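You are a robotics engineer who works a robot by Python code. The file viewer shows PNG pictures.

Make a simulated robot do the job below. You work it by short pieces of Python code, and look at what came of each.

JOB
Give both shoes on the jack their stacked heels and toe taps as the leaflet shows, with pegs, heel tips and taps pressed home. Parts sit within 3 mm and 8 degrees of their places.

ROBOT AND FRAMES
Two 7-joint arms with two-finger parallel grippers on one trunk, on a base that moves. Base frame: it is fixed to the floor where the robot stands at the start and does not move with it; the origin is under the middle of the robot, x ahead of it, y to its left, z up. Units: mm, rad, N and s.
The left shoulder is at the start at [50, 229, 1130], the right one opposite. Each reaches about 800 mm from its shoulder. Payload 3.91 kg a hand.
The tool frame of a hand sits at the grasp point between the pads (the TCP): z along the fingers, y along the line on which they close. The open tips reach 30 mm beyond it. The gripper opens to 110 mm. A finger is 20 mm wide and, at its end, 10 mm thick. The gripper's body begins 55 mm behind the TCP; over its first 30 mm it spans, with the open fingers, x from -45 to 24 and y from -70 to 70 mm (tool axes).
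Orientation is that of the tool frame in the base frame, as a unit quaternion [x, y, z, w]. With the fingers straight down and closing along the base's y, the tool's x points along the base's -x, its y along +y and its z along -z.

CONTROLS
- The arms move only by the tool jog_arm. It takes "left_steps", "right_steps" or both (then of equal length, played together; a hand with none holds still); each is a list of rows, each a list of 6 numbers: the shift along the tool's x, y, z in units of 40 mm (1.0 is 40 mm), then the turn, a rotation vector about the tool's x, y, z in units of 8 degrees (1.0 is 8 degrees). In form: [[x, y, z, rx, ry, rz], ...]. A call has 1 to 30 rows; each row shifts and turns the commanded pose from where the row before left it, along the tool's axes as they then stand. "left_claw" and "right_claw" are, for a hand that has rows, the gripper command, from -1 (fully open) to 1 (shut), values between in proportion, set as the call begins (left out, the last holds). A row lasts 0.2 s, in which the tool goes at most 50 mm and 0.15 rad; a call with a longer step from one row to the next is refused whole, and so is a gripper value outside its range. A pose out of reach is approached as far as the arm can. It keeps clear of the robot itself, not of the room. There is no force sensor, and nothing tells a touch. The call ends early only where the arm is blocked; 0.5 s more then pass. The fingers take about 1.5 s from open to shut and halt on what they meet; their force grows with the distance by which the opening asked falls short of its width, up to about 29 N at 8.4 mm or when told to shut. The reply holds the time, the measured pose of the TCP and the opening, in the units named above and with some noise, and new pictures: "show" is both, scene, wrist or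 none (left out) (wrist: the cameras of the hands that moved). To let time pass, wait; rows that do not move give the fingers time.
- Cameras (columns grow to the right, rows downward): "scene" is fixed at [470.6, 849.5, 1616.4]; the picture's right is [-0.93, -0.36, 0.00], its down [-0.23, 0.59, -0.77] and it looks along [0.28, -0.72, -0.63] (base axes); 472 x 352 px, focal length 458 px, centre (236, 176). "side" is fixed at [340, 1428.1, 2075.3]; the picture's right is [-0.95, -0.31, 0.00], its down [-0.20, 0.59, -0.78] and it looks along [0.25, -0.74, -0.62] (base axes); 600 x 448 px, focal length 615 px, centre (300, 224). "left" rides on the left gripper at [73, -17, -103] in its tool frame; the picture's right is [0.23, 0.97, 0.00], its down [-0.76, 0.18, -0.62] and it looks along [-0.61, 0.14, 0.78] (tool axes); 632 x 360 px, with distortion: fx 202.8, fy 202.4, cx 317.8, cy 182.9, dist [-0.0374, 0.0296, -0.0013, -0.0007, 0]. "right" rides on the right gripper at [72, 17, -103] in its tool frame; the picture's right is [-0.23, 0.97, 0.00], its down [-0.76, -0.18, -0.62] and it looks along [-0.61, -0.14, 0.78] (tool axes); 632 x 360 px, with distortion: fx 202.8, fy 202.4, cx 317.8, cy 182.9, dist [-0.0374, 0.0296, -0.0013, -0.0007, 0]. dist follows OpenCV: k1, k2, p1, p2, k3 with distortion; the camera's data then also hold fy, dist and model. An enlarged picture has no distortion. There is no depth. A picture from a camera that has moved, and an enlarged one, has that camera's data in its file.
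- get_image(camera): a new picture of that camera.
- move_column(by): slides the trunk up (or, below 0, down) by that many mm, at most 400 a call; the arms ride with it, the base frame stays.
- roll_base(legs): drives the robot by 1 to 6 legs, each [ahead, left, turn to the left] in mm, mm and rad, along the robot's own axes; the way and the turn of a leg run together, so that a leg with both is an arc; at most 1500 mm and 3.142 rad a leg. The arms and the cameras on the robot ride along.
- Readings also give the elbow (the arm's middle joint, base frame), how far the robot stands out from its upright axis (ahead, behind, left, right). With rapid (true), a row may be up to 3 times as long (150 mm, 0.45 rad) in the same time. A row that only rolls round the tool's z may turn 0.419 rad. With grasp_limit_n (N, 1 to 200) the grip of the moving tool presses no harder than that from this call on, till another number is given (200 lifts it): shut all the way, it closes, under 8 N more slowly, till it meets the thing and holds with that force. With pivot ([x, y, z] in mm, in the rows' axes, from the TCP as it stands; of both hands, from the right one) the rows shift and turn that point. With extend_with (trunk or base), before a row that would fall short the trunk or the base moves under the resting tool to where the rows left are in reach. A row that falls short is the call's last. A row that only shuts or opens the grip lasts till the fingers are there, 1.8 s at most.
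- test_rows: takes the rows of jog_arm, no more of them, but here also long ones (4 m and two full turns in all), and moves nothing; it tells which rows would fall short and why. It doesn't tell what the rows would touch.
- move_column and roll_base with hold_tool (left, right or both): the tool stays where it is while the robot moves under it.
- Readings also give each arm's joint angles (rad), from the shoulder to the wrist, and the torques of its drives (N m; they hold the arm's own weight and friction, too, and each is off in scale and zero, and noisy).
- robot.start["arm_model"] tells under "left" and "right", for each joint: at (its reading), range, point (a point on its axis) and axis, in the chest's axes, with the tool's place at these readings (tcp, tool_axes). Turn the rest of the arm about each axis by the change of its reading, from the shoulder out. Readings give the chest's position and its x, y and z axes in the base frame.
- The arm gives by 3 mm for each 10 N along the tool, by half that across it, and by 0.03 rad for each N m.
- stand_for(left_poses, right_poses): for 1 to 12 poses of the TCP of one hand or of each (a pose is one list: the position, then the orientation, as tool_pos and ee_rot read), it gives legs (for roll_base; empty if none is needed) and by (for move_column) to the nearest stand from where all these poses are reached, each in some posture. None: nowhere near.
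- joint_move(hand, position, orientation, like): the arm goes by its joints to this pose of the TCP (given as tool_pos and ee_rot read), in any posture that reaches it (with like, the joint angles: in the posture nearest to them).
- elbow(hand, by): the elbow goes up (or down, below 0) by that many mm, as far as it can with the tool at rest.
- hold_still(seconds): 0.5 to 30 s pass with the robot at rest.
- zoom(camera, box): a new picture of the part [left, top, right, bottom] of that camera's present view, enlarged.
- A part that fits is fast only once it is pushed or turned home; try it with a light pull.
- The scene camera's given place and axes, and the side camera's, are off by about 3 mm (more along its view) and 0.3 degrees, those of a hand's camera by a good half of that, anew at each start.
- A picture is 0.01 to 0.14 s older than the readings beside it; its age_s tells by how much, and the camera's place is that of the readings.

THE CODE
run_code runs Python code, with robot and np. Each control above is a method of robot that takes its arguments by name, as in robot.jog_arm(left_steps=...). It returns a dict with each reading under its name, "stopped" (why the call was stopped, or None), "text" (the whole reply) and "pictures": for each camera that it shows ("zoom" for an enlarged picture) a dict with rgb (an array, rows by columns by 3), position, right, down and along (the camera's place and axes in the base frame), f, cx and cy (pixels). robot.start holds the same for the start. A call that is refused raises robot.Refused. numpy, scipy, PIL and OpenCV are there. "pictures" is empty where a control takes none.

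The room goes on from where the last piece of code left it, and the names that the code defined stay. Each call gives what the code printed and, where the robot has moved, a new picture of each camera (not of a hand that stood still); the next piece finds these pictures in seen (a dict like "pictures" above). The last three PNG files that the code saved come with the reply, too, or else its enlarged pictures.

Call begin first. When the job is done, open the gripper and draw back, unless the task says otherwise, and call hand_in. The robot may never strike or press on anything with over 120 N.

Request:
begin()

```text
The code runs in /workdir/runs/start0.
t: 0.0
left_tool_pos: [378.6, 175.6, 1206.4]
left_ee_rot: [-0.001, 1.0, -0.001, 0.0]
left_grip_width: 109.6
left_joint angles: [2.22, 0.723, -1.527, 1.733, 2.157, -1.934, 1.133]
left_joint torques: [9.62, -2.47, 5.84, -2.83, -0.06, -0.05, 0.04]
left_elbow: [245.3, 416.9, 1279.5]
right_tool_pos: [328.1, -132.6, 1105.3]
right_ee_rot: [0.0, 1.0, 0.0, 0.0]
right_grip_width: 110.0
right_joint angles: [1.651, 0.641, -1.054, 2.107, -1.199, 2.011, -1.573]
right_joint torques: [10.39, -0.34, 5.2, -2.67, -0.03, 0.02, -0.07]
right_elbow: [309.4, -401.9, 1160.6]
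trunk travel left (down, up): [-350.0, 153.0]
robot x, y, heading: [1.0, 2.7, -0.0]
stands out: [423.0, 295.0, 481.0, 470.0]
chest position: [-0.2, -0.4, 1129.1]
chest axes: [[1.0, 0.0, 0.0], [0.0, 1.0, 0.0], [0.0, 0.0, 1.0]]
at 0 s; pictures: scene, right, left, side
```

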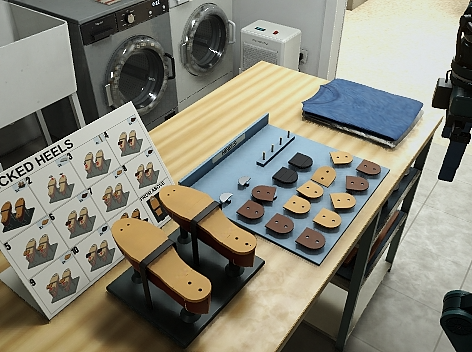

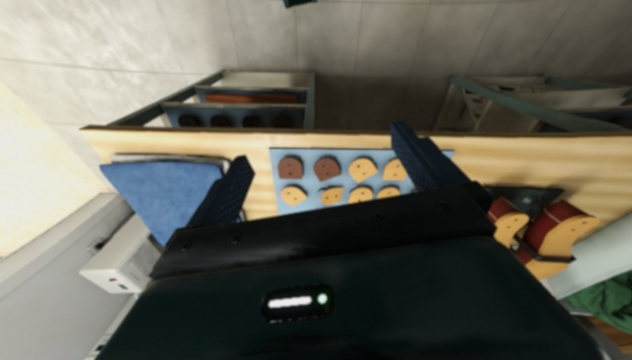

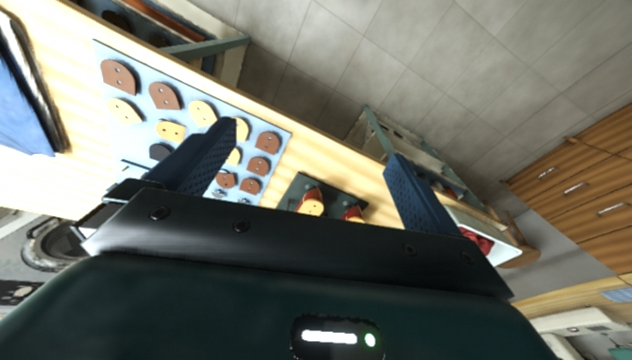

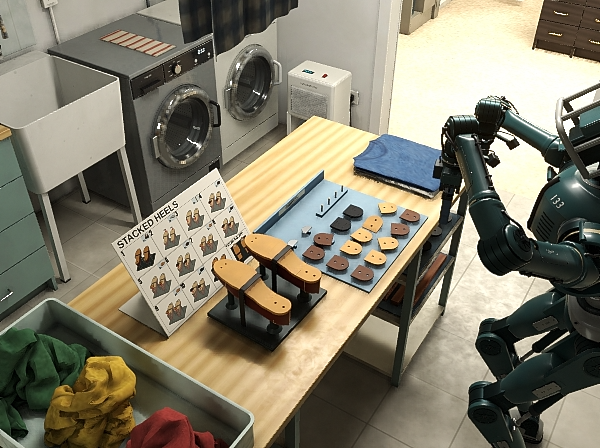

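```python
from PIL import Image
import cv2
def save(p,name):
    Image.fromarray(p['rgb'] if isinstance(p,dict) else p).save(name)
r=robot.zoom(camera='scene',box=[0,95,185,325])
print(r['text']); p=r['pictures']['zoom']; print(p.keys(), p['rgb'].shape)
save(p,'a.png')
r=robot.zoom(camera='side',box=[110,165,260,340]); save(r['pictures']['zoom'],'b.png')
r=robot.zoom(camera='scene',box=[180,110,400,275]); save(r['pictures']['zoom'],'c.png')
print(robot.start.keys())
print(robot.start['arm_model'])
```

```text
1.53 times; it has an f, cx and cy of its own
dict_keys(['position', 'right', 'down', 'along', 'f', 'cx', 'cy', 'age_s', 'rgb']) (352, 472, 3)
dict_keys(['stopped', 'text', 't', 'left_tool_pos', 'left_ee_rot', 'left_grip_width', 'left_joint angles', 'left_joint torques', 'left_elbow', 'right_tool_pos', 'right_ee_rot', 'right_grip_width', 'right_joint angles', 'right_joint torques', 'right_elbow', 'trunk travel left (down, up)', 'robot x, y, heading', 'stands out', 'chest position', 'chest axes', 'pictures', 'arm_model'])
{'left': {'at': [2.21971, 0.72309, -1.52681, 1.73241, 2.1574, -1.93348, 1.13307], 'range': [[-1.15192, 2.96706], [-0.40143, 2.56563], [-2.56563, 2.56563], [0.03491, 2.51327], [-2.86234, 2.86234], [-2.00713, 2.00713], [-3.00197, 3.00197]], 'point': [[50.0, 164.6, 0.0], [50.0, 229.0, 0.0], [105.6, 290.5, 42.1], [245.2, 419.2, 149.1], [296.7, 348.6, 193.7], [377.8, 176.1, 266.3], [377.9, 176.0, 211.3]], 'axis': [[0.0, -1.0, 0.0], [-0.6043, 0.0, 0.7967], [-0.5973, -0.6617, -0.4531], [0.6269, -0.0329, -0.7784], [-0.3975, 0.8458, -0.3559], [-0.9051, -0.4253, 0.0002], [-0.0003, 0.0012, 1.0]], 'slides': [False, False, False, False, False, False, False], 'tcp': [377.9, 175.9, 76.3], 'tool_axes': [[-1.0, -0.0017, -0.0003], [-0.0017, 1.0, -0.0012], [0.0003, -0.0012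, -1.0]]}, 'right': {'at': [1.65143, 0.64036, -1.05331, 2.10661, -1.19922, 2.00992, -1.57324], 'range': [[-1.15192, 2.96706], [-0.40143, 2.56563], [-2.56563, 2.56563], [0.03491, 2.51327], [-2.86234, 2.86234], [-2.00713, 2.00713], [-3.00197, 3.00197]], 'point': [[50.0, -164.6, 0.0], [50.0, -229.0, 0.0], [124.3, -284.6, 6.0], [307.3, -400.3, 30.7], [326.2, -316.6, 78.3], [326.8, -132.2, 165.4], [326.8, -132.1, 110.4]], 'axis': [[0.0, -1.0, 0.0], [0.0805, 0.0, -0.9968], [0.7993, -0.5975, 0.0646], [-0.3646, -0.3967, 0.8425], [0.0027, 0.9043, 0.4269], [-1.0, 0.0031, -0.0003], [0.0003, 0.0019, -1.0]], 'slides': [False, False, False, False, False, False, False], 'tcp': [326.8, -131.8, -24.6], 'tool_axes': [[-1.0, 0.0006, -0.0003], [0.0006, 1.0, 0.0019], [0.0003, 0.0019, -1.0]]}}
at 0 s; pictures: a.png, b.png, c.png
```

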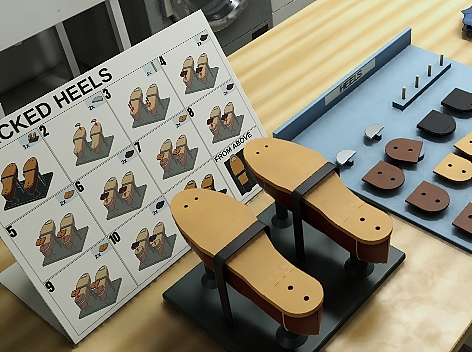

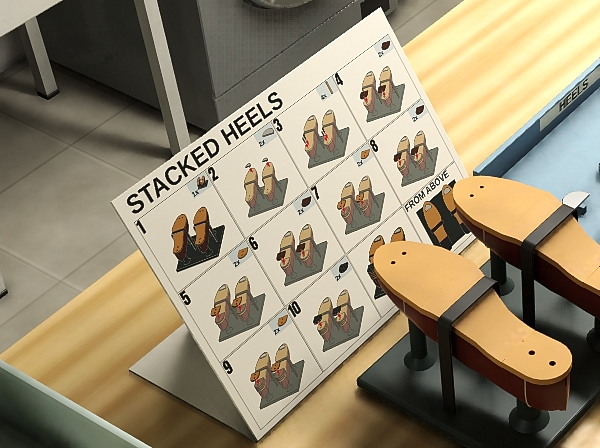

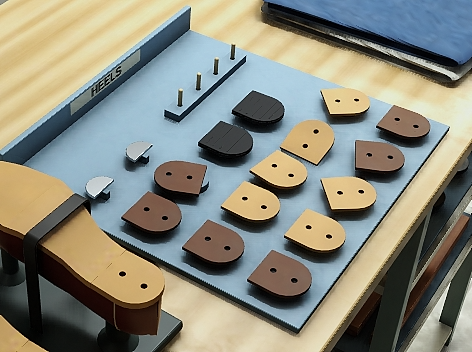

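```python
def Z(cam,box,name=None,up=2):
    p=robot.zoom(camera=cam,box=box)['pictures']['zoom']
    if name:
        im=Image.fromarray(p['rgb']); im=im.resize((im.width*up,im.height*up),Image.LANCZOS); im.save(name)
    return p
Z('side',[120,215,220,290],'a.png')
Z('side',[165,170,265,245],'b.png')
Z('side',[140,255,240,330],'c.png')
```

```text
at 0 s; pictures: a.png, b.png, c.png
```

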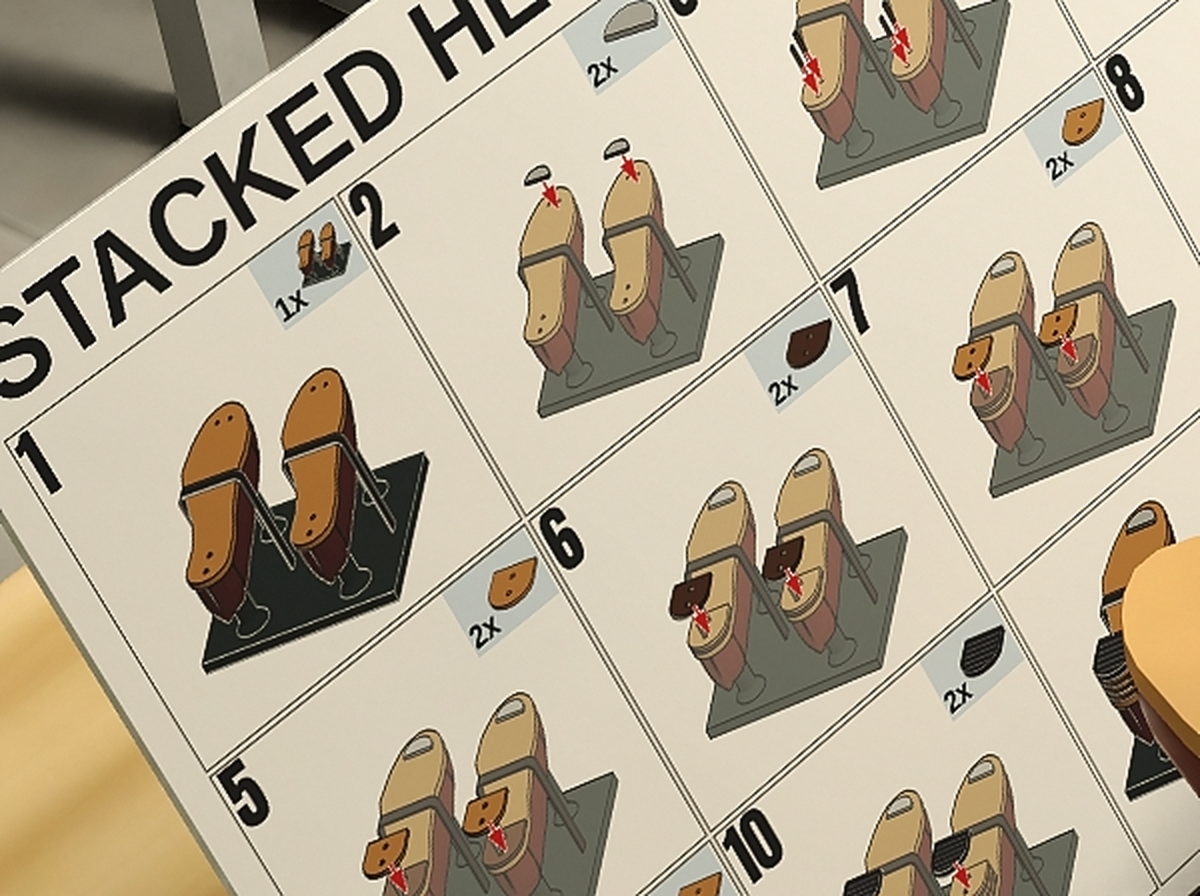

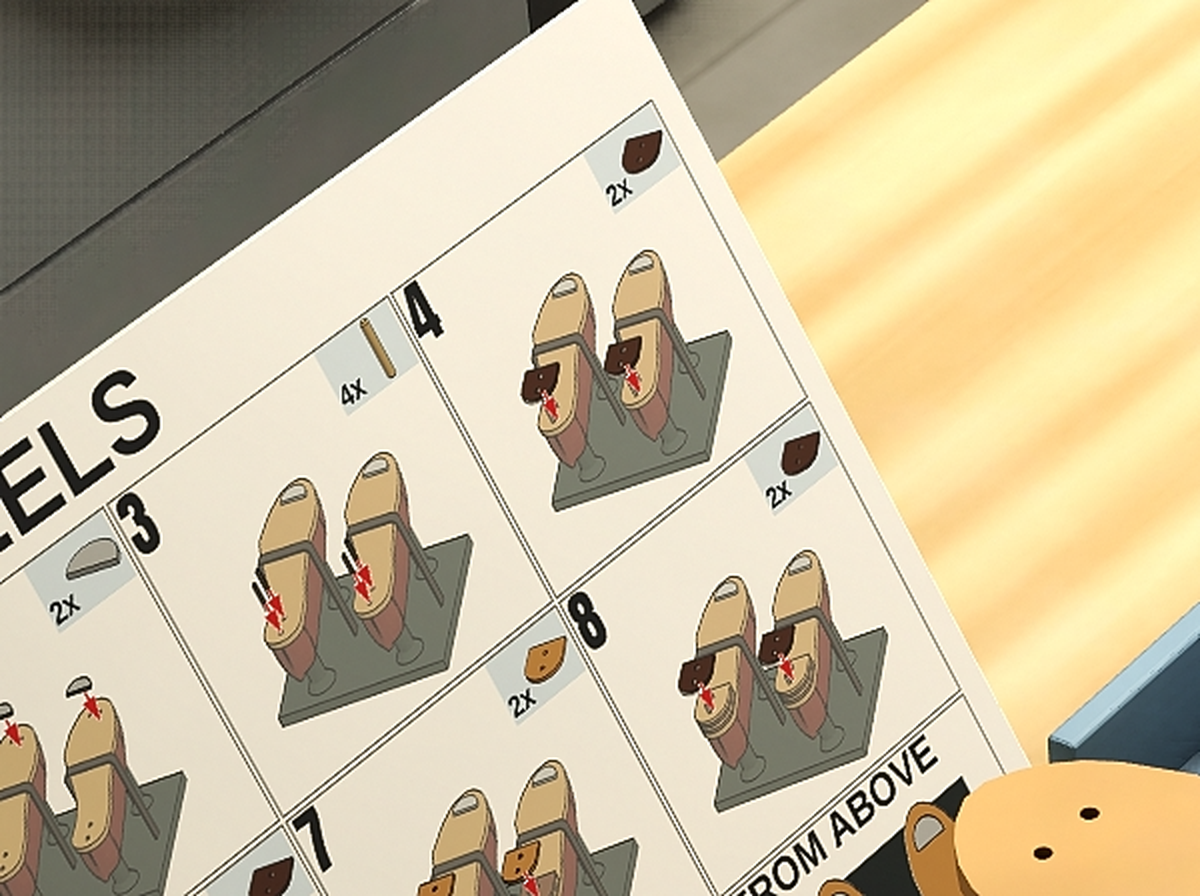

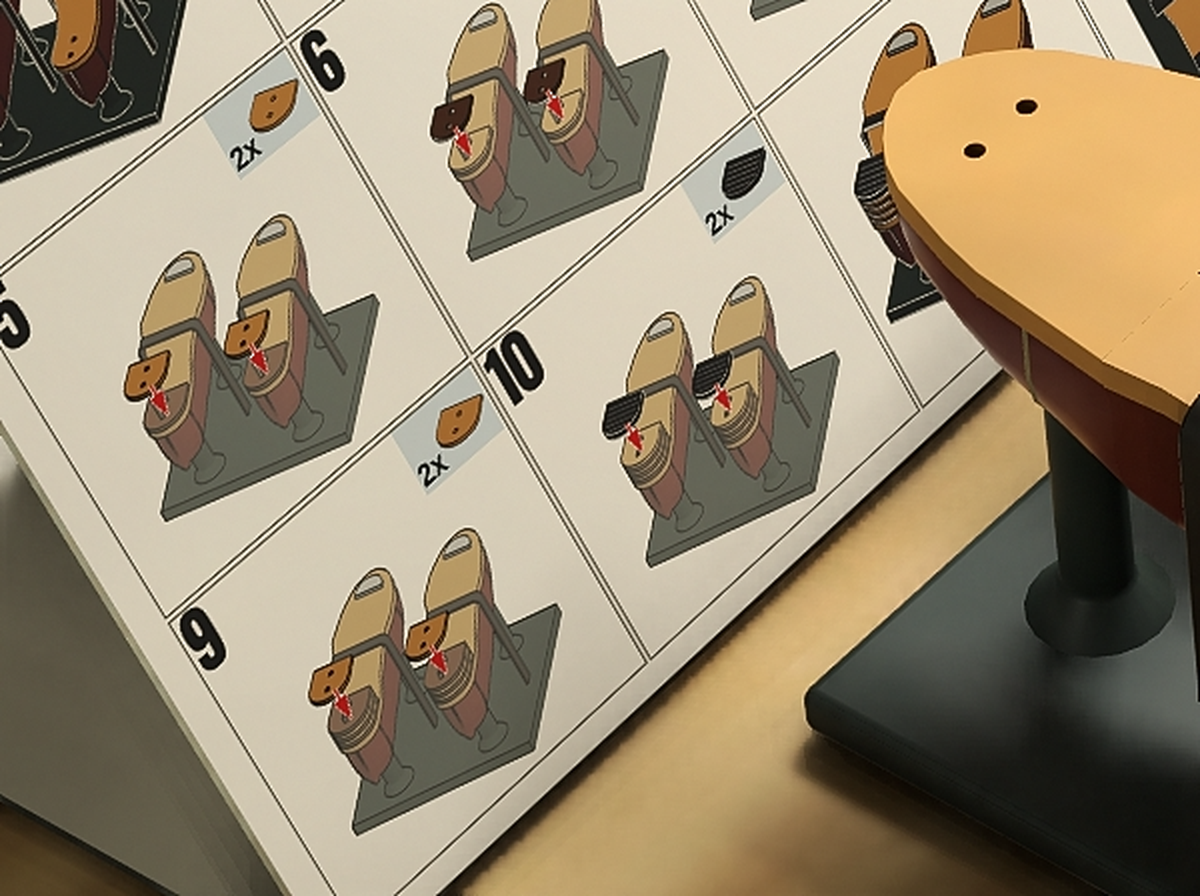

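```python
Z('scene',[205,165,285,225],'a.png')
Z('scene',[250,125,330,185],'b.png')
Z('scene',[310,145,390,205],'c.png')
```

```text
at 0 s; pictures: a.png, b.png, c.png
```

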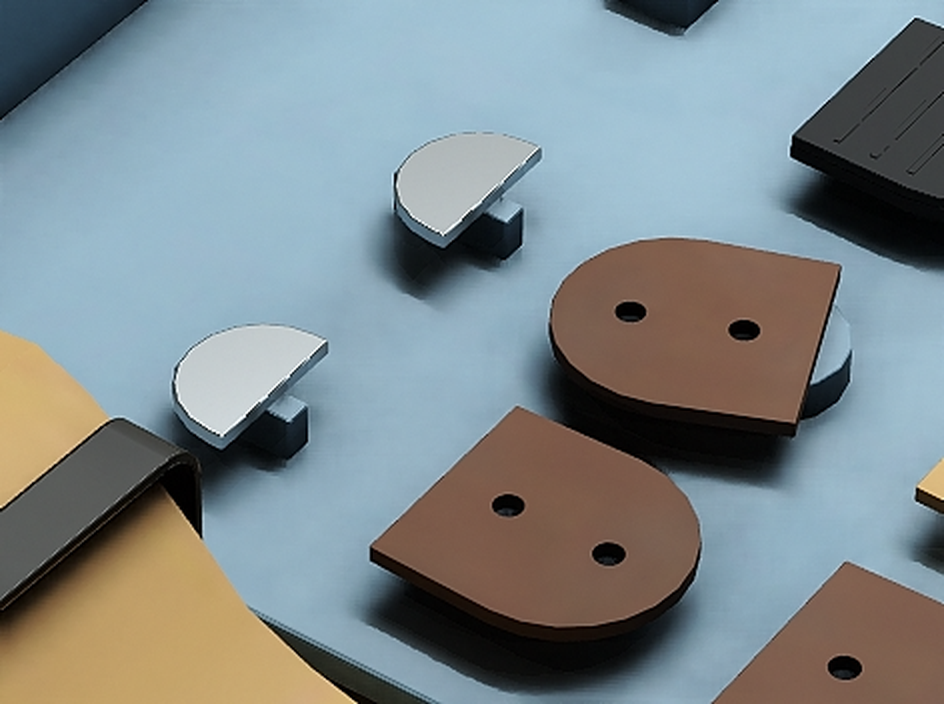

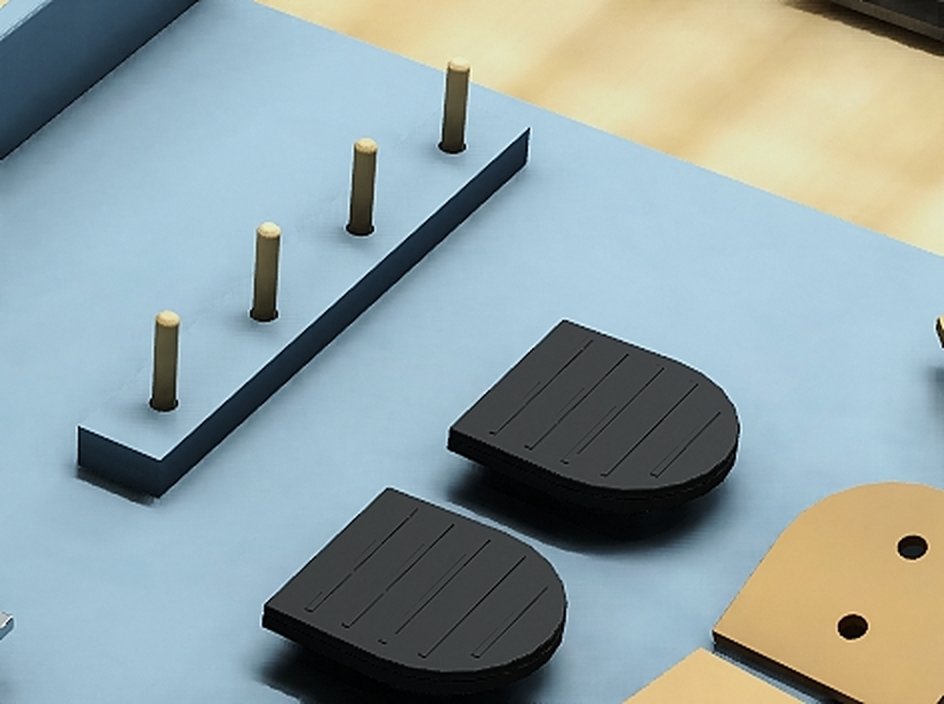

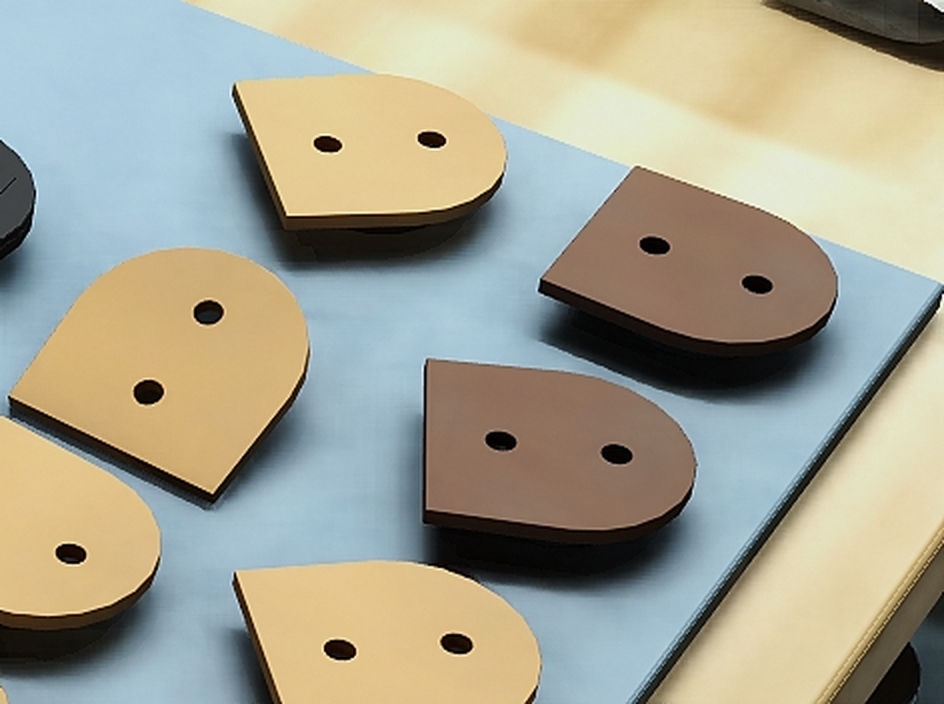

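```python
Z('scene',[260,190,350,258],'a.png')
Z('side',[205,225,325,335],'b.png')
Z('side',[280,175,430,290],'c.png')
```

```text
at 0 s; pictures: a.png, b.png, c.png
```

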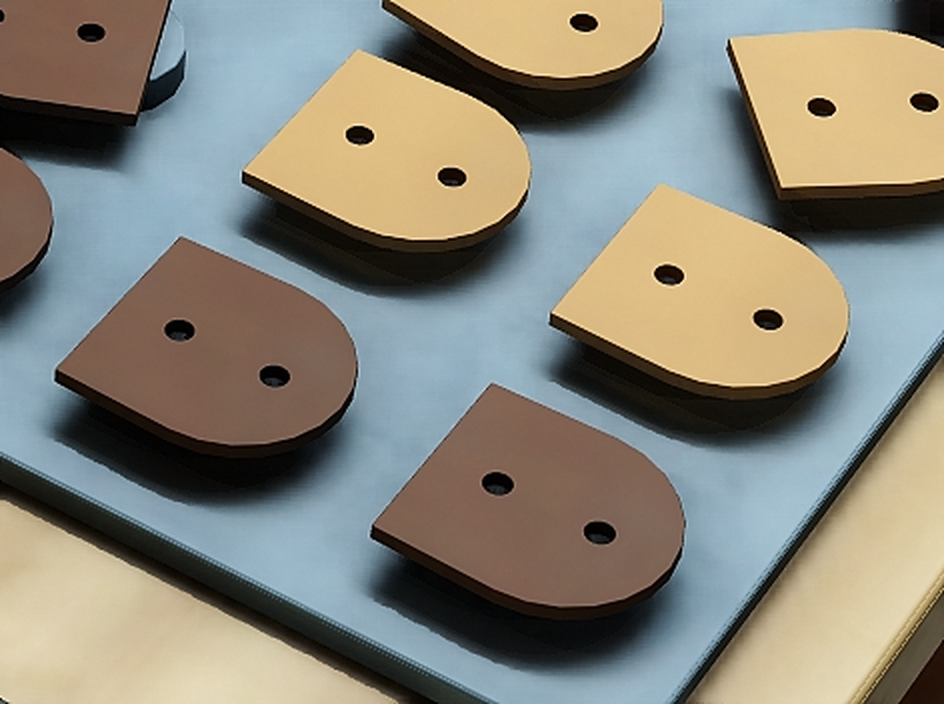

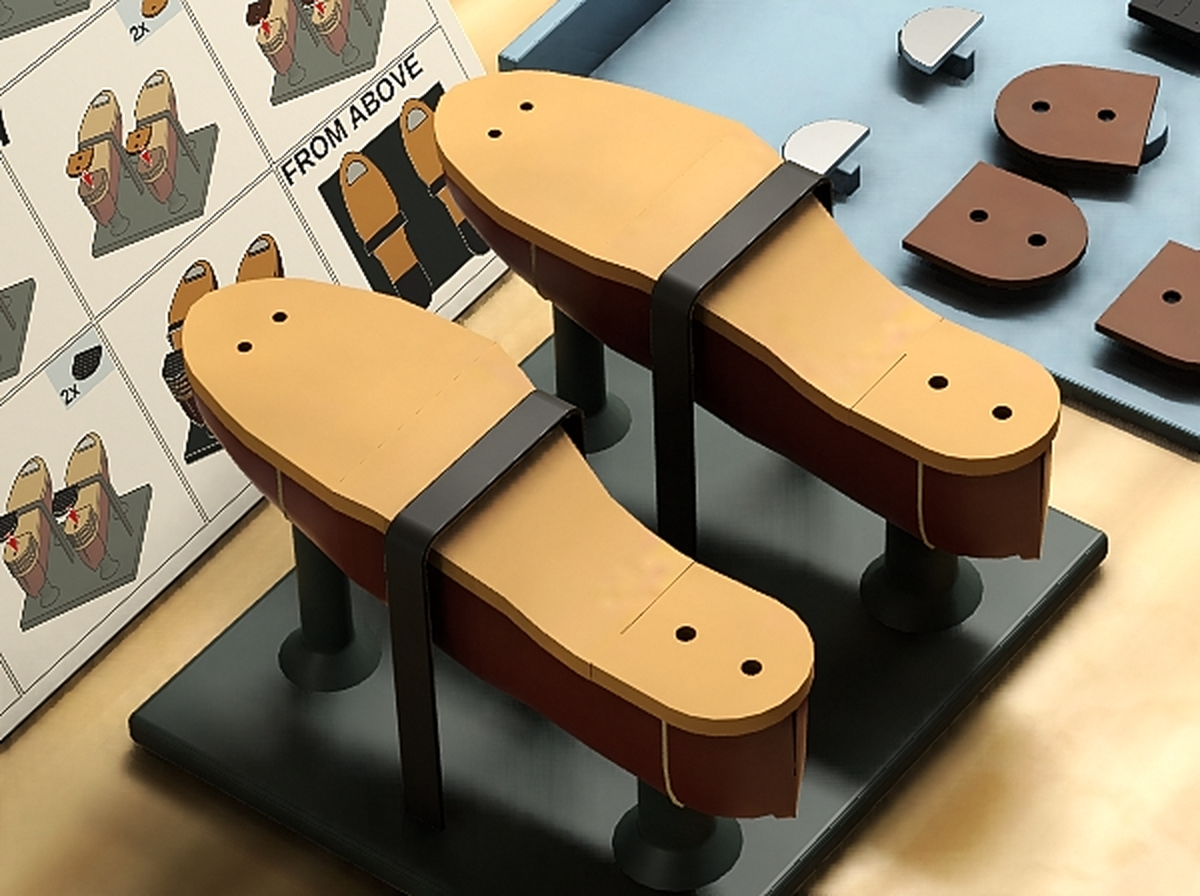

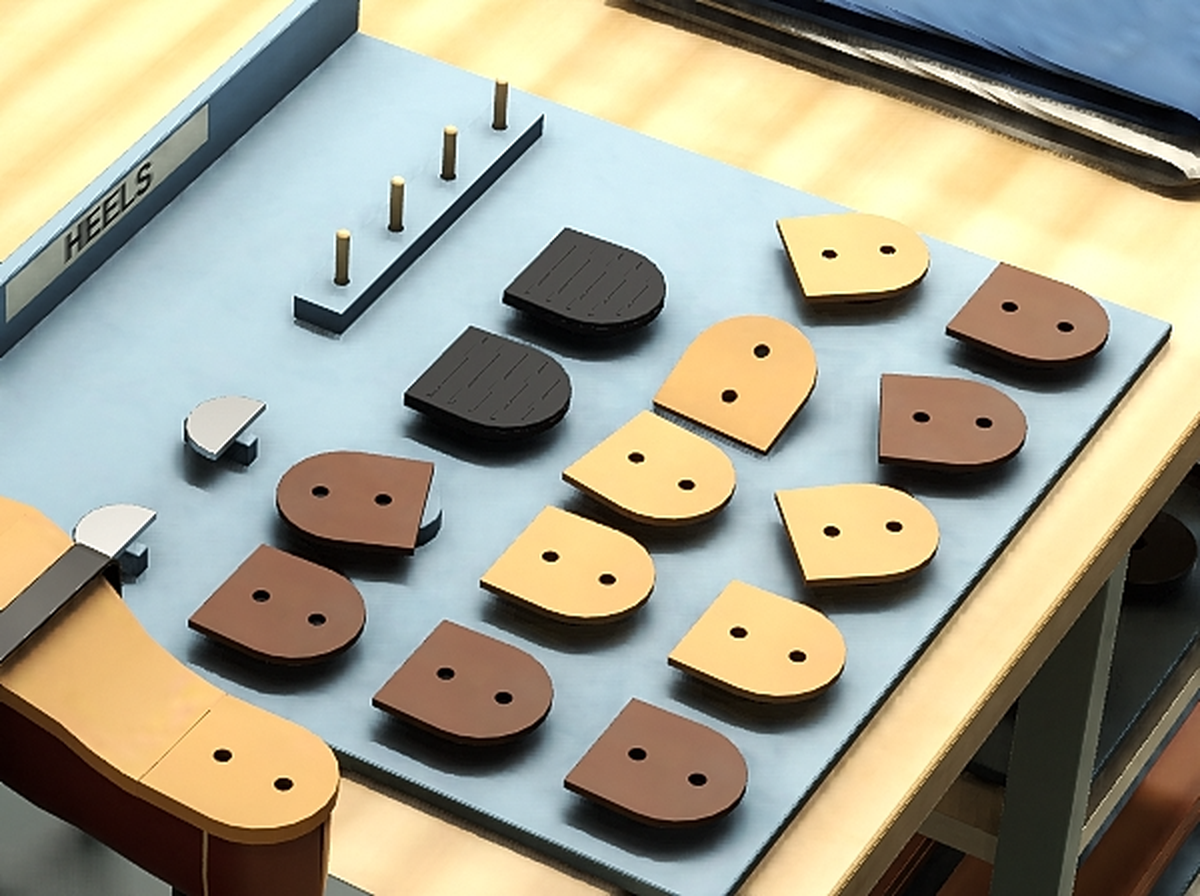

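```python
from scipy.spatial.transform import Rotation as Rot
np.set_printoptions(precision=2,suppress=True,linewidth=160)
for c,p in robot.start['pictures'].items():
    print(c,{k:v for k,v in p.items() if k!='rgb'})
r=robot.zoom(camera='left',box=[90,30,390,230]); p=r['pictures']['zoom']; print(r['text'],{k:v for k,v in p.items() if k!='rgb'})
Z('left',[90,30,390,230],'a.png')
Z('right',[260,130,420,220],'b.png')
Z('left',[270,165,376,225],'c.png')
for i in range(4):
    r=robot.get_image(camera='left'); print(r['text'] if i==0 else '', r['pictures']['left']['position'], r.get('left_tool_pos'))
```

```text
scene {'position': array([ 470.6,  849.5, 1616.4]), 'right': array([-0.93, -0.36,  0.  ]), 'down': array([-0.23,  0.59, -0.77]), 'along': array([ 0.28, -0.72, -0.63]), 'f': 458.5, 'cx': 236.0, 'cy': 176.0, 'age_s': 0.077}
right {'position': array([ 254.7, -114.8, 1208.4]), 'right': array([0.23, 0.97, 0.  ]), 'down': array([ 0.76, -0.18,  0.62]), 'along': array([ 0.61, -0.14, -0.78]), 'f': 202.8, 'cx': 317.8, 'cy': 182.9, 'fy': 202.4, 'dist': array([-0.04,  0.03, -0.  , -0.  ,  0.  ]), 'model': 'radial', 'age_s': 0.088}
left {'position': array([ 304.6,  158.1, 1310. ]), 'right': array([-0.23,  0.97, -0.  ]), 'down': array([0.76, 0.18, 0.62]), 'along': array([ 0.61,  0.14, -0.78]), 'f': 202.8, 'cx': 317.8, 'cy': 182.9, 'fy': 202.4, 'dist': array([-0.04,  0.03, -0.  , -0.  ,  0.  ]), 'model': 'radial', 'age_s': 0.101}
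side {'position': array([ 340. , 1428.1, 2075.3]), 'right': array([-0.95, -0.31,  0.  ]), 'down': array([-0.2 ,  0.59, -0.78]), 'along': array([ 0.25, -0.74, -0.62]), 'f': 615.4, 'cx': 300.0, 'cy': 224.0, 'age_s': 0.084}
1.77 times; it has an f, cx and cy of its own {'position': array([ 304.6,  158.1, 1310. ]), 'right': array([-0.23,  0.97, -0.  ]), 'down': array([0.76, 0.18, 0.62]), 'along': array([ 0.61,  0.14, -0.78]), 'f': 358.5, 'cx': 452.1, 'cy': 273.3, 'age_s': 0.101}
taken [ 304.6  158.1 1310. ] None
 [ 304.6  158.1 1310. ] None
 [ 304.6  158.1 1310. ] None
 [ 304.6  158.1 1310. ] None
at 0 s; pictures: a.png, b.png, c.png
```

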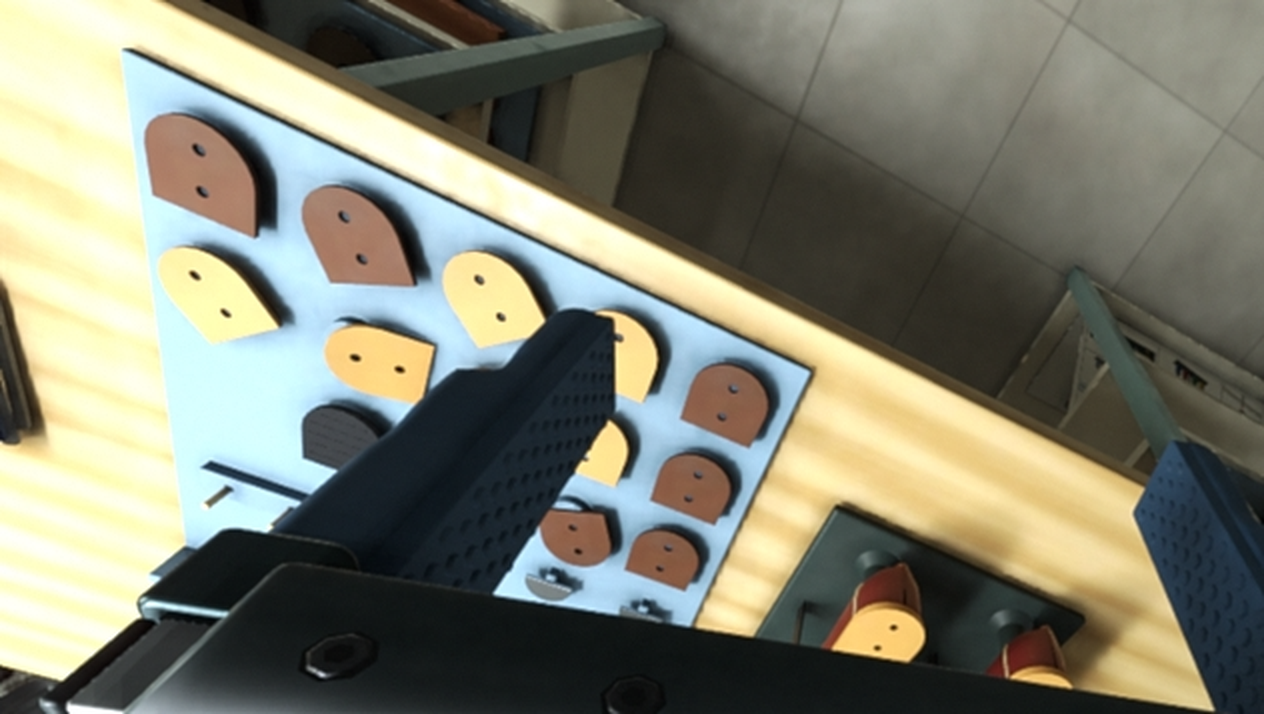

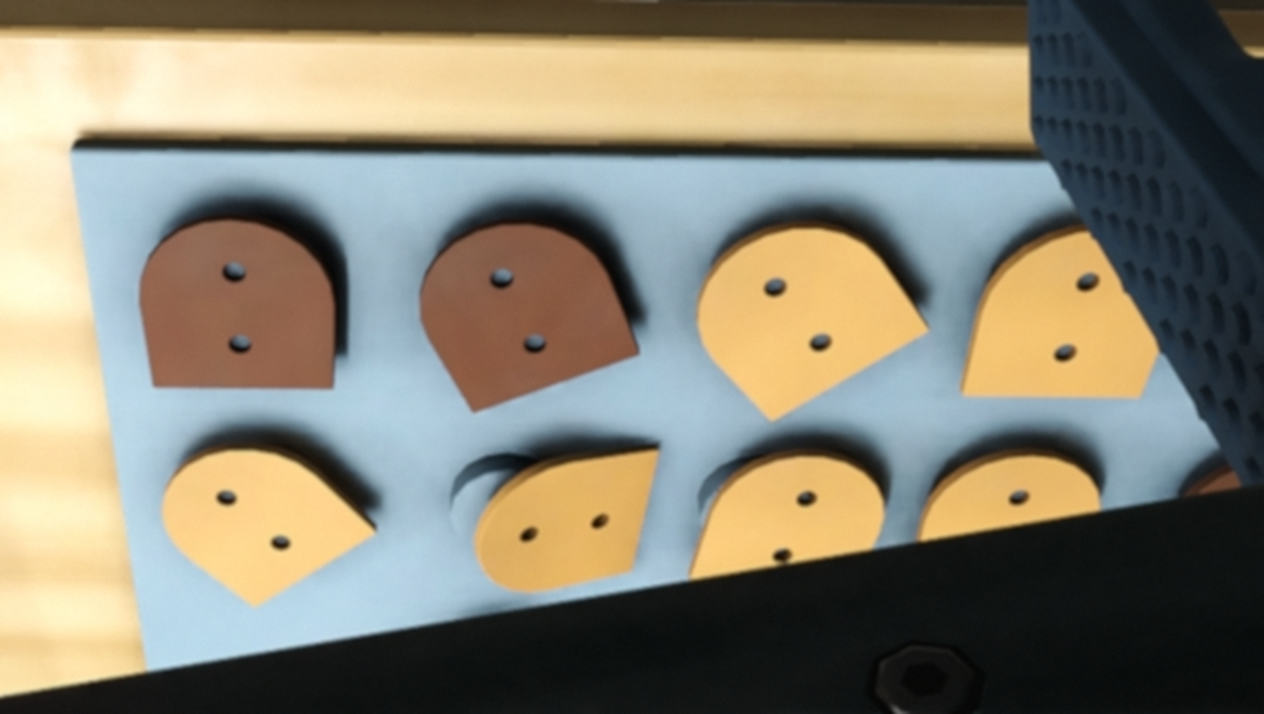

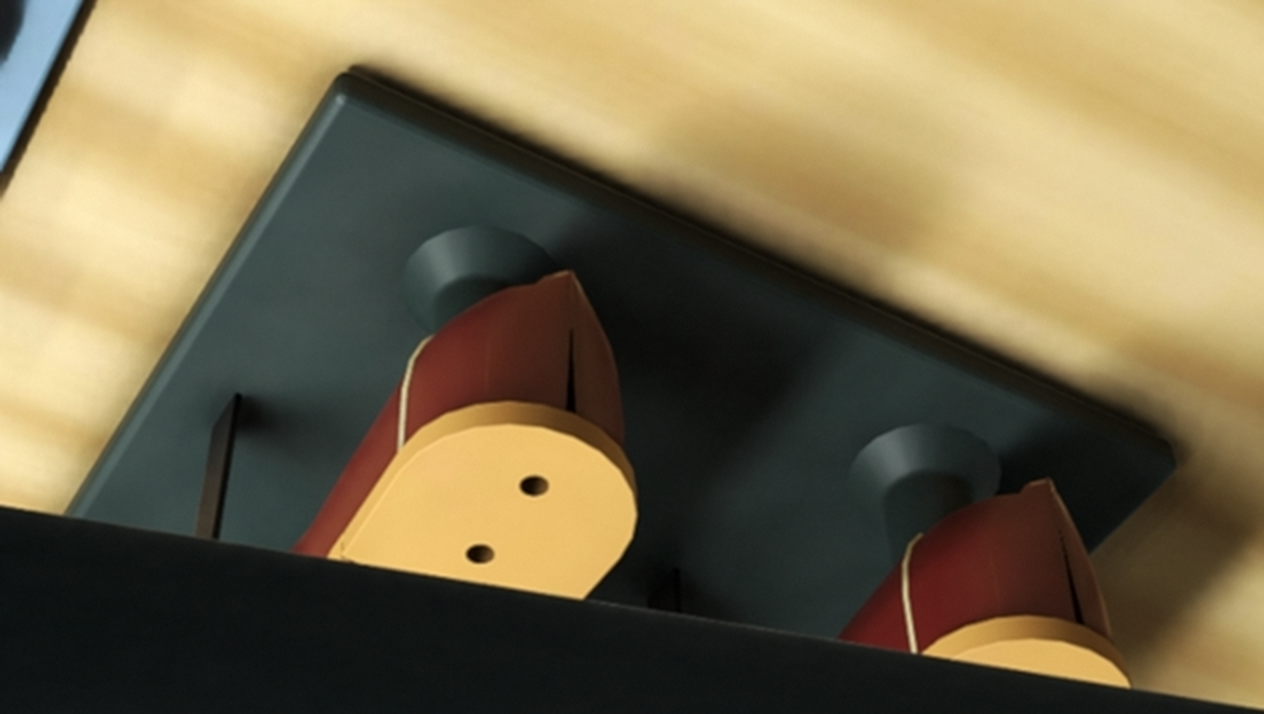

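```python
np.set_printoptions(precision=4,suppress=True,linewidth=160)
for c,p in robot.start['pictures'].items():
    print(c,p['right'],p['down'],p['along'],p.get('dist'))
np.set_printoptions(precision=2,suppress=True,linewidth=160)
def ray(p,u,v,up=1):
    if up!=1:
        u=(u+0.5)/up-0.5; v=(v+0.5)/up-0.5
    if 'dist' in p:
        K=np.array([[p['f'],0,p['cx']],[0,p['fy'],p['cy']],[0,0,1]])
        x,y=cv2.undistortPoints(np.array([[[u,v]]],float),K,np.array(p['dist']))[0,0]
    else:
        x=(u-p['cx'])/p['f']; y=(v-p['cy'])/p['f']
    d=x*np.array(p['right'])+y*np.array(p['down'])+np.array(p['along'])
    return np.array(p['position'],float),d/np.linalg.norm(d)
def tri(rays):
    A=np.zeros((3,3));b=np.zeros(3)
    for o,d in rays:
        M=np.eye(3)-np.outer(d,d);A+=M;b+=M@o
    X=np.linalg.solve(A,b)
    return X,np.array([np.linalg.norm(np.cross(X-o,d)) for o,d in rays])
def onz(r,z):
    o,d=r; return o+d*(z-o[2])/d[2]
def proj(p,X):
    v=np.array(X,float)-p['position']; z=v@p['along']; x=v@p['right']/z; y=v@p['down']/z
    if 'dist' in p:
        k1,k2,p1,p2,k3=p['dist']; r2=x*x+y*y; s=1+k1*r2+k2*r2*r2
        x,y=x*s+2*p1*x*y+p2*(r2+2*x*x), y*s+p1*(r2+2*y*y)+2*p2*x*y
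        return np.array([p['cx']+p['f']*x,p['cy']+p['fy']*y])
    return np.array([p['cx']+p['f']*x,p['cy']+p['f']*y])
pL=Z('left',[90,30,390,230]); pR=Z('right',[260,130,420,220]); pL2=Z('left',[270,165,376,225])
pS=Z('scene',[310,145,390,205]); pD=Z('side',[280,175,430,290]); pD2=Z('side',[205,225,325,335])
print(tri([ray(pL,198,149,2),ray(pR,234,271,2),ray(pS,757,284,2),ray(pD,1065,326,2)]))
print(tri([ray(pL,202,191,2),ray(pR,240,343,2),ray(pS,654,245,2),ray(pD,1009,306,2)]))
print(tri([ray(pL,733,389,2),ray(pD,697,779,2)]))
print(tri([ray(pL,721,417,2),ray(pD,636,754,2)]))
print('tray corner',tri([ray(pL,123,50,2),ray(pR,72,150,2),ray(pD,1170,325,2)]))
a=tri([ray(pL2,534,486,2),ray(pD2,1002,412,2)]);b=tri([ray(pL2,480,553,2),ray(pD2,938,382,2)]);print(a,b)
zs=a[0][2]
for n,uv in dict(Lh1=(751,667),Lh2=(686,633),Lt1=(244,347),Lt2=(279,316),Rt1=(494,133),Rt2=(526,106)).items(): print(n,onz(ray(pD2,*uv,2),zs))
```

```text
scene [-0.931 -0.365  0.   ] [-0.2308  0.5888 -0.7747] [ 0.2828 -0.7212 -0.6324] None
right [0.2279 0.9737 0.0014] [ 0.7616 -0.1791  0.6228] [ 0.6067 -0.1409 -0.7824] [-0.0374  0.0296 -0.0013 -0.0007  0.    ]
left [-0.2292  0.9734 -0.0008] [0.7615 0.1799 0.6227] [ 0.6063  0.1422 -0.7824] [-0.0374  0.0296 -0.0013 -0.0007  0.    ]
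side [-0.9493 -0.3145  0.    ] [-0.1956  0.5902 -0.7832] [ 0.2463 -0.7434 -0.6218] None
(array([ 483.4 , -234.69,  819.34]), array([5.21, 3.87, 6.64, 4.79]))
(array([ 508.68, -241.04,  819.27]), array([5.07, 3.6 , 6.49, 4.81]))
(array([571.83,  87.34, 812.35]), array([0.25, 0.25]))
(array([597.78,  80.28, 811.85]), array([0., 0.]))
tray corner (array([ 445.22, -273.92,  801.91]), array([5.39, 3.  , 3.52]))
(array([692.35, 241.03, 912.65]), array([0.87, 0.87])) (array([717.44, 233.49, 912.45]), array([0.85, 0.85]))
Lh1 [732.41 380.06 912.65]
Lh2 [757.26 372.46 912.65]
Lt1 [947.65 292.61 912.65]
Lt2 [942.65 274.33 912.65]
Rt1 [908.79 159.82 912.65]
Rt2 [903.44 142.02 912.65]
at 0 s; pictures: 025_zoom.png, 026_zoom.png, 027_zoom.png
```

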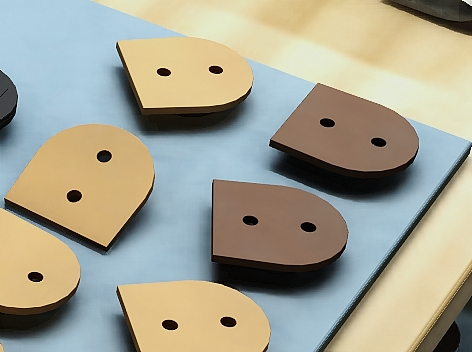

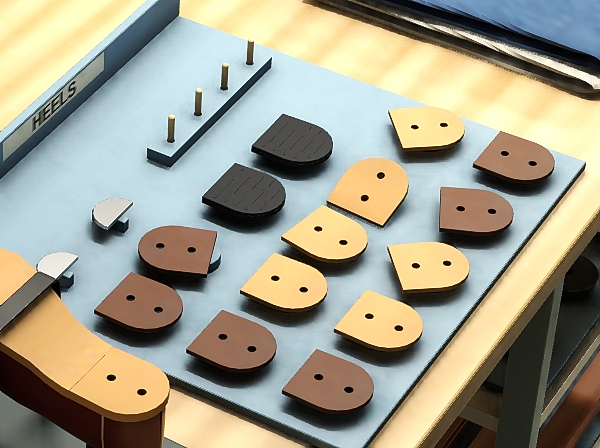

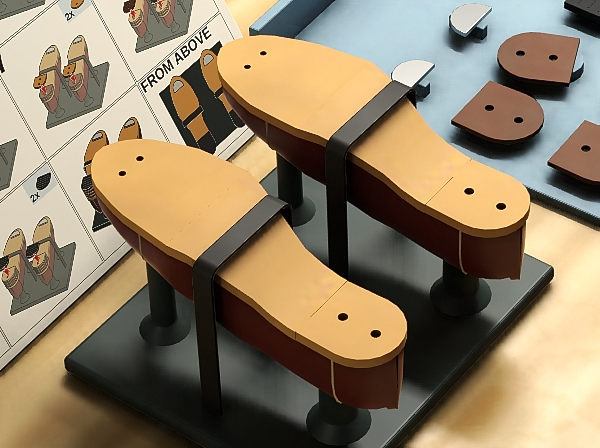

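```python
rs=[robot.hold_still(seconds=0.5) for i in range(6)]
print(rs[0]['text'])
for r in rs: print(r['left_tool_pos'],r['left_ee_rot'],r['robot x, y, heading'],r['chest position'],r['left_joint angles'],r['left_grip_width'])
def Rdown(yaw):
    return Rot.from_euler('z',yaw,degrees=True)*Rot.from_quat([0,1,0,0])
pts=[[947,285,940],[905,150,940],[732,380,940],[483,-235,840],[572,87,840],[750,-250,860],[780,0,840]]
poses=[list(map(float,p))+list(map(float,Rdown(-15.5).as_quat())) for p in pts]
print(robot.stand_for(left_poses=poses))
pP=Z('scene',[250,125,330,185])
for uv in [(165,404),(264,315),(360,228),(453,147)]: print(onz(ray(pP,*uv,2),815))
pT=Z('scene',[205,165,285,225])
for uv in [(250,380),(468,185)]: print(onz(ray(pT,*uv,2),818))
```

```text
t: 0.5
left_tool_pos: [378.6, 175.6, 1206.3]
left_ee_rot: [-0.001, 1.0, -0.001, 0.0]
left_grip_width: 109.6
left_joint angles: [2.22, 0.723, -1.527, 1.733, 2.157, -1.934, 1.133]
left_joint torques: [9.69, -2.37, 5.96, -2.86, -0.06, -0.08, 0.03]
left_elbow: [245.3, 416.9, 1279.5]
right_tool_pos: [328.1, -132.6, 1105.2]
right_ee_rot: [0.0, 1.0, 0.0, 0.0]
right_grip_width: 110.0
right_joint angles: [1.651, 0.641, -1.054, 2.107, -1.199, 2.011, -1.573]
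right_joint torques: [10.26, -0.61, 5.09, -2.9, -0.02, 0.0, -0.12]
right_elbow: [309.4, -401.9, 1160.6]
trunk travel left (down, up): [-350.0, 153.0]
robot x, y, heading: [1.0, 2.7, -0.0]
stands out: [423.0, 295.0, 481.0, 470.0]
chest position: [-0.2, -0.4, 1129.1]
chest axes: [[1.0, 0.0, 0.0], [0.0, 1.0, 0.0], [0.0, 0.0, 1.0]]
[378.6, 175.6, 1206.3] [-0.001, 1.0, -0.001, 0.0] [1.0, 2.7, -0.0] [-0.2, -0.4, 1129.1] [2.22, 0.723, -1.527, 1.733, 2.157, -1.934, 1.133] 109.6
[378.6, 175.6, 1206.4] [-0.001, 1.0, -0.001, 0.0] [1.0, 2.7, -0.0] [-0.2, -0.4, 1129.1] [2.22, 0.723, -1.527, 1.733, 2.157, -1.934, 1.133] 109.6
[378.6, 175.6, 1206.4] [-0.001, 1.0, -0.001, 0.0] [1.0, 2.7, -0.0] [-0.2, -0.4, 1129.1] [2.22, 0.723, -1.527, 1.733, 2.157, -1.934, 1.133] 109.6
[378.6, 175.6, 1206.4] [-0.001, 1.0, -0.001, 0.0] [1.0, 2.7, -0.0] [-0.2, -0.4, 1129.1] [2.22, 0.723, -1.527, 1.733, 2.157, -1.934, 1.133] 109.6
[378.6, 175.5, 1206.4] [-0.001, 1.0, -0.001, 0.0] [1.0, 2.7, -0.0] [-0.2, -0.4, 1129.1] [2.22, 0.723, -1.527, 1.733, 2.157, -1.934, 1.133] 109.6
[378.6, 175.6, 1206.4] [-0.001, 1.0, -0.001, 0.0] [1.0, 2.7, -0.0] [-0.2, -0.4, 1129.1] [2.22, 0.723, -1.527, 1.733, 2.157, -1.934, 1.133] 109.6
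{'stopped': None, 'text': 'legs: [[225.0, 150.0, 0.0], [0.0, 0.0, -1.571]]\nby: 100.0', 'legs': [[225.0, 150.0, 0.0], [0.0, 0.0, -1.571]], 'by': 100.0, 'pictures': {}}
[ 781.86 -164.51  815.  ]
[ 770.57 -208.78  815.  ]
[ 759.23 -253.88  815.  ]
[ 747.34 -298.01  815.  ]
[819.69  30.35 818.  ]
[798.39 -50.62 818.  ]
at 3 s; pictures: scene, side, 035_zoom.png, 036_zoom.png
```

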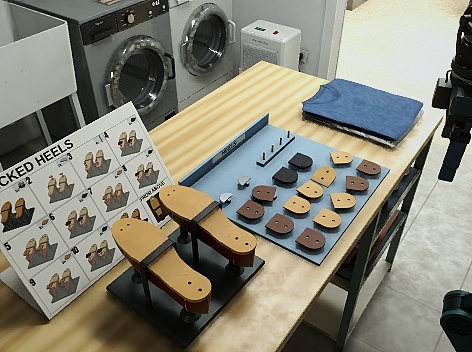

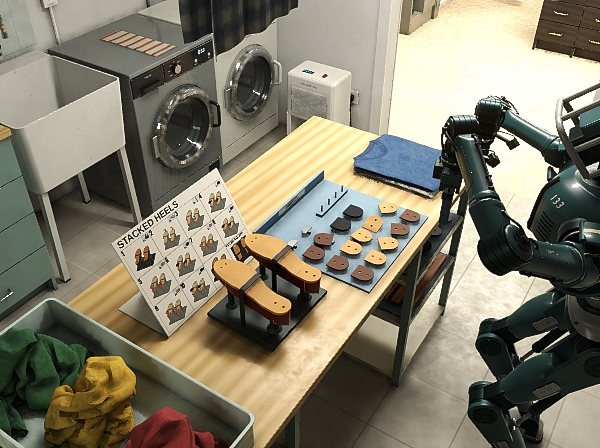

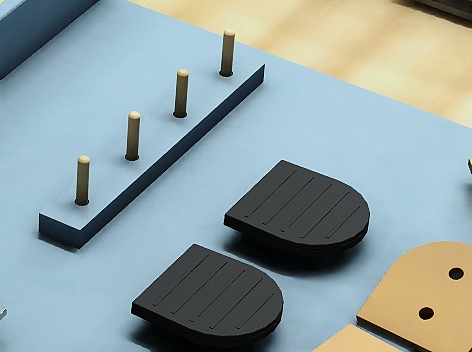

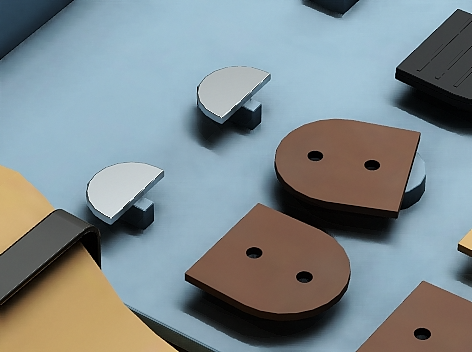

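```python
pD0=seen['side']; pS0=seen['scene']; pl=robot.get_image(camera='left')['pictures']['left']; pr=robot.get_image(camera='right')['pictures']['right']
for uv in [(84,131),(250,133),(600,141)]: print('edge',onz(ray(pr,*uv),795))
for uv in [(443,120),(282,350)]: print('edge S',onz(ray(pS0,*uv),795))
p=Z('side',[330,180,600,448],'a.png')
for uv in [(470,385),(480,420),(466,400)]: print('foot',onz(ray(pD0,*uv),50))
for uv in [(480,330),(468,392)]: print('knee',onz(ray(pD0,*uv),420))
print('leaflet top', [onz(ray(pD0,*uv),z) for uv,z in [((217,168),1050),((110,247),1050),((168,335),797)]])
```

```text
edge [ 321.96 -645.95  795.  ]
edge [ 405.44 -301.64  795.  ]
edge [603.72 438.15 795.  ]
edge S [ 303.61 -613.59  795.  ]
edge S [560.87 375.69 795.  ]
foot [ 175.59 -227.69   50.  ]
foot [122.28 -76.89  50.  ]
foot [ 182.66 -150.98   50.  ]
knee [ 197.69 -176.95  420.  ]
knee [208.76 104.55 420.  ]
leaflet top [array([1070.3 ,   22.58, 1050.  ]), array([1177.91,  445.05, 1050.  ]), array([1034.61,  474.09,  797.  ])]
at 3 s; pictures: a.png
```

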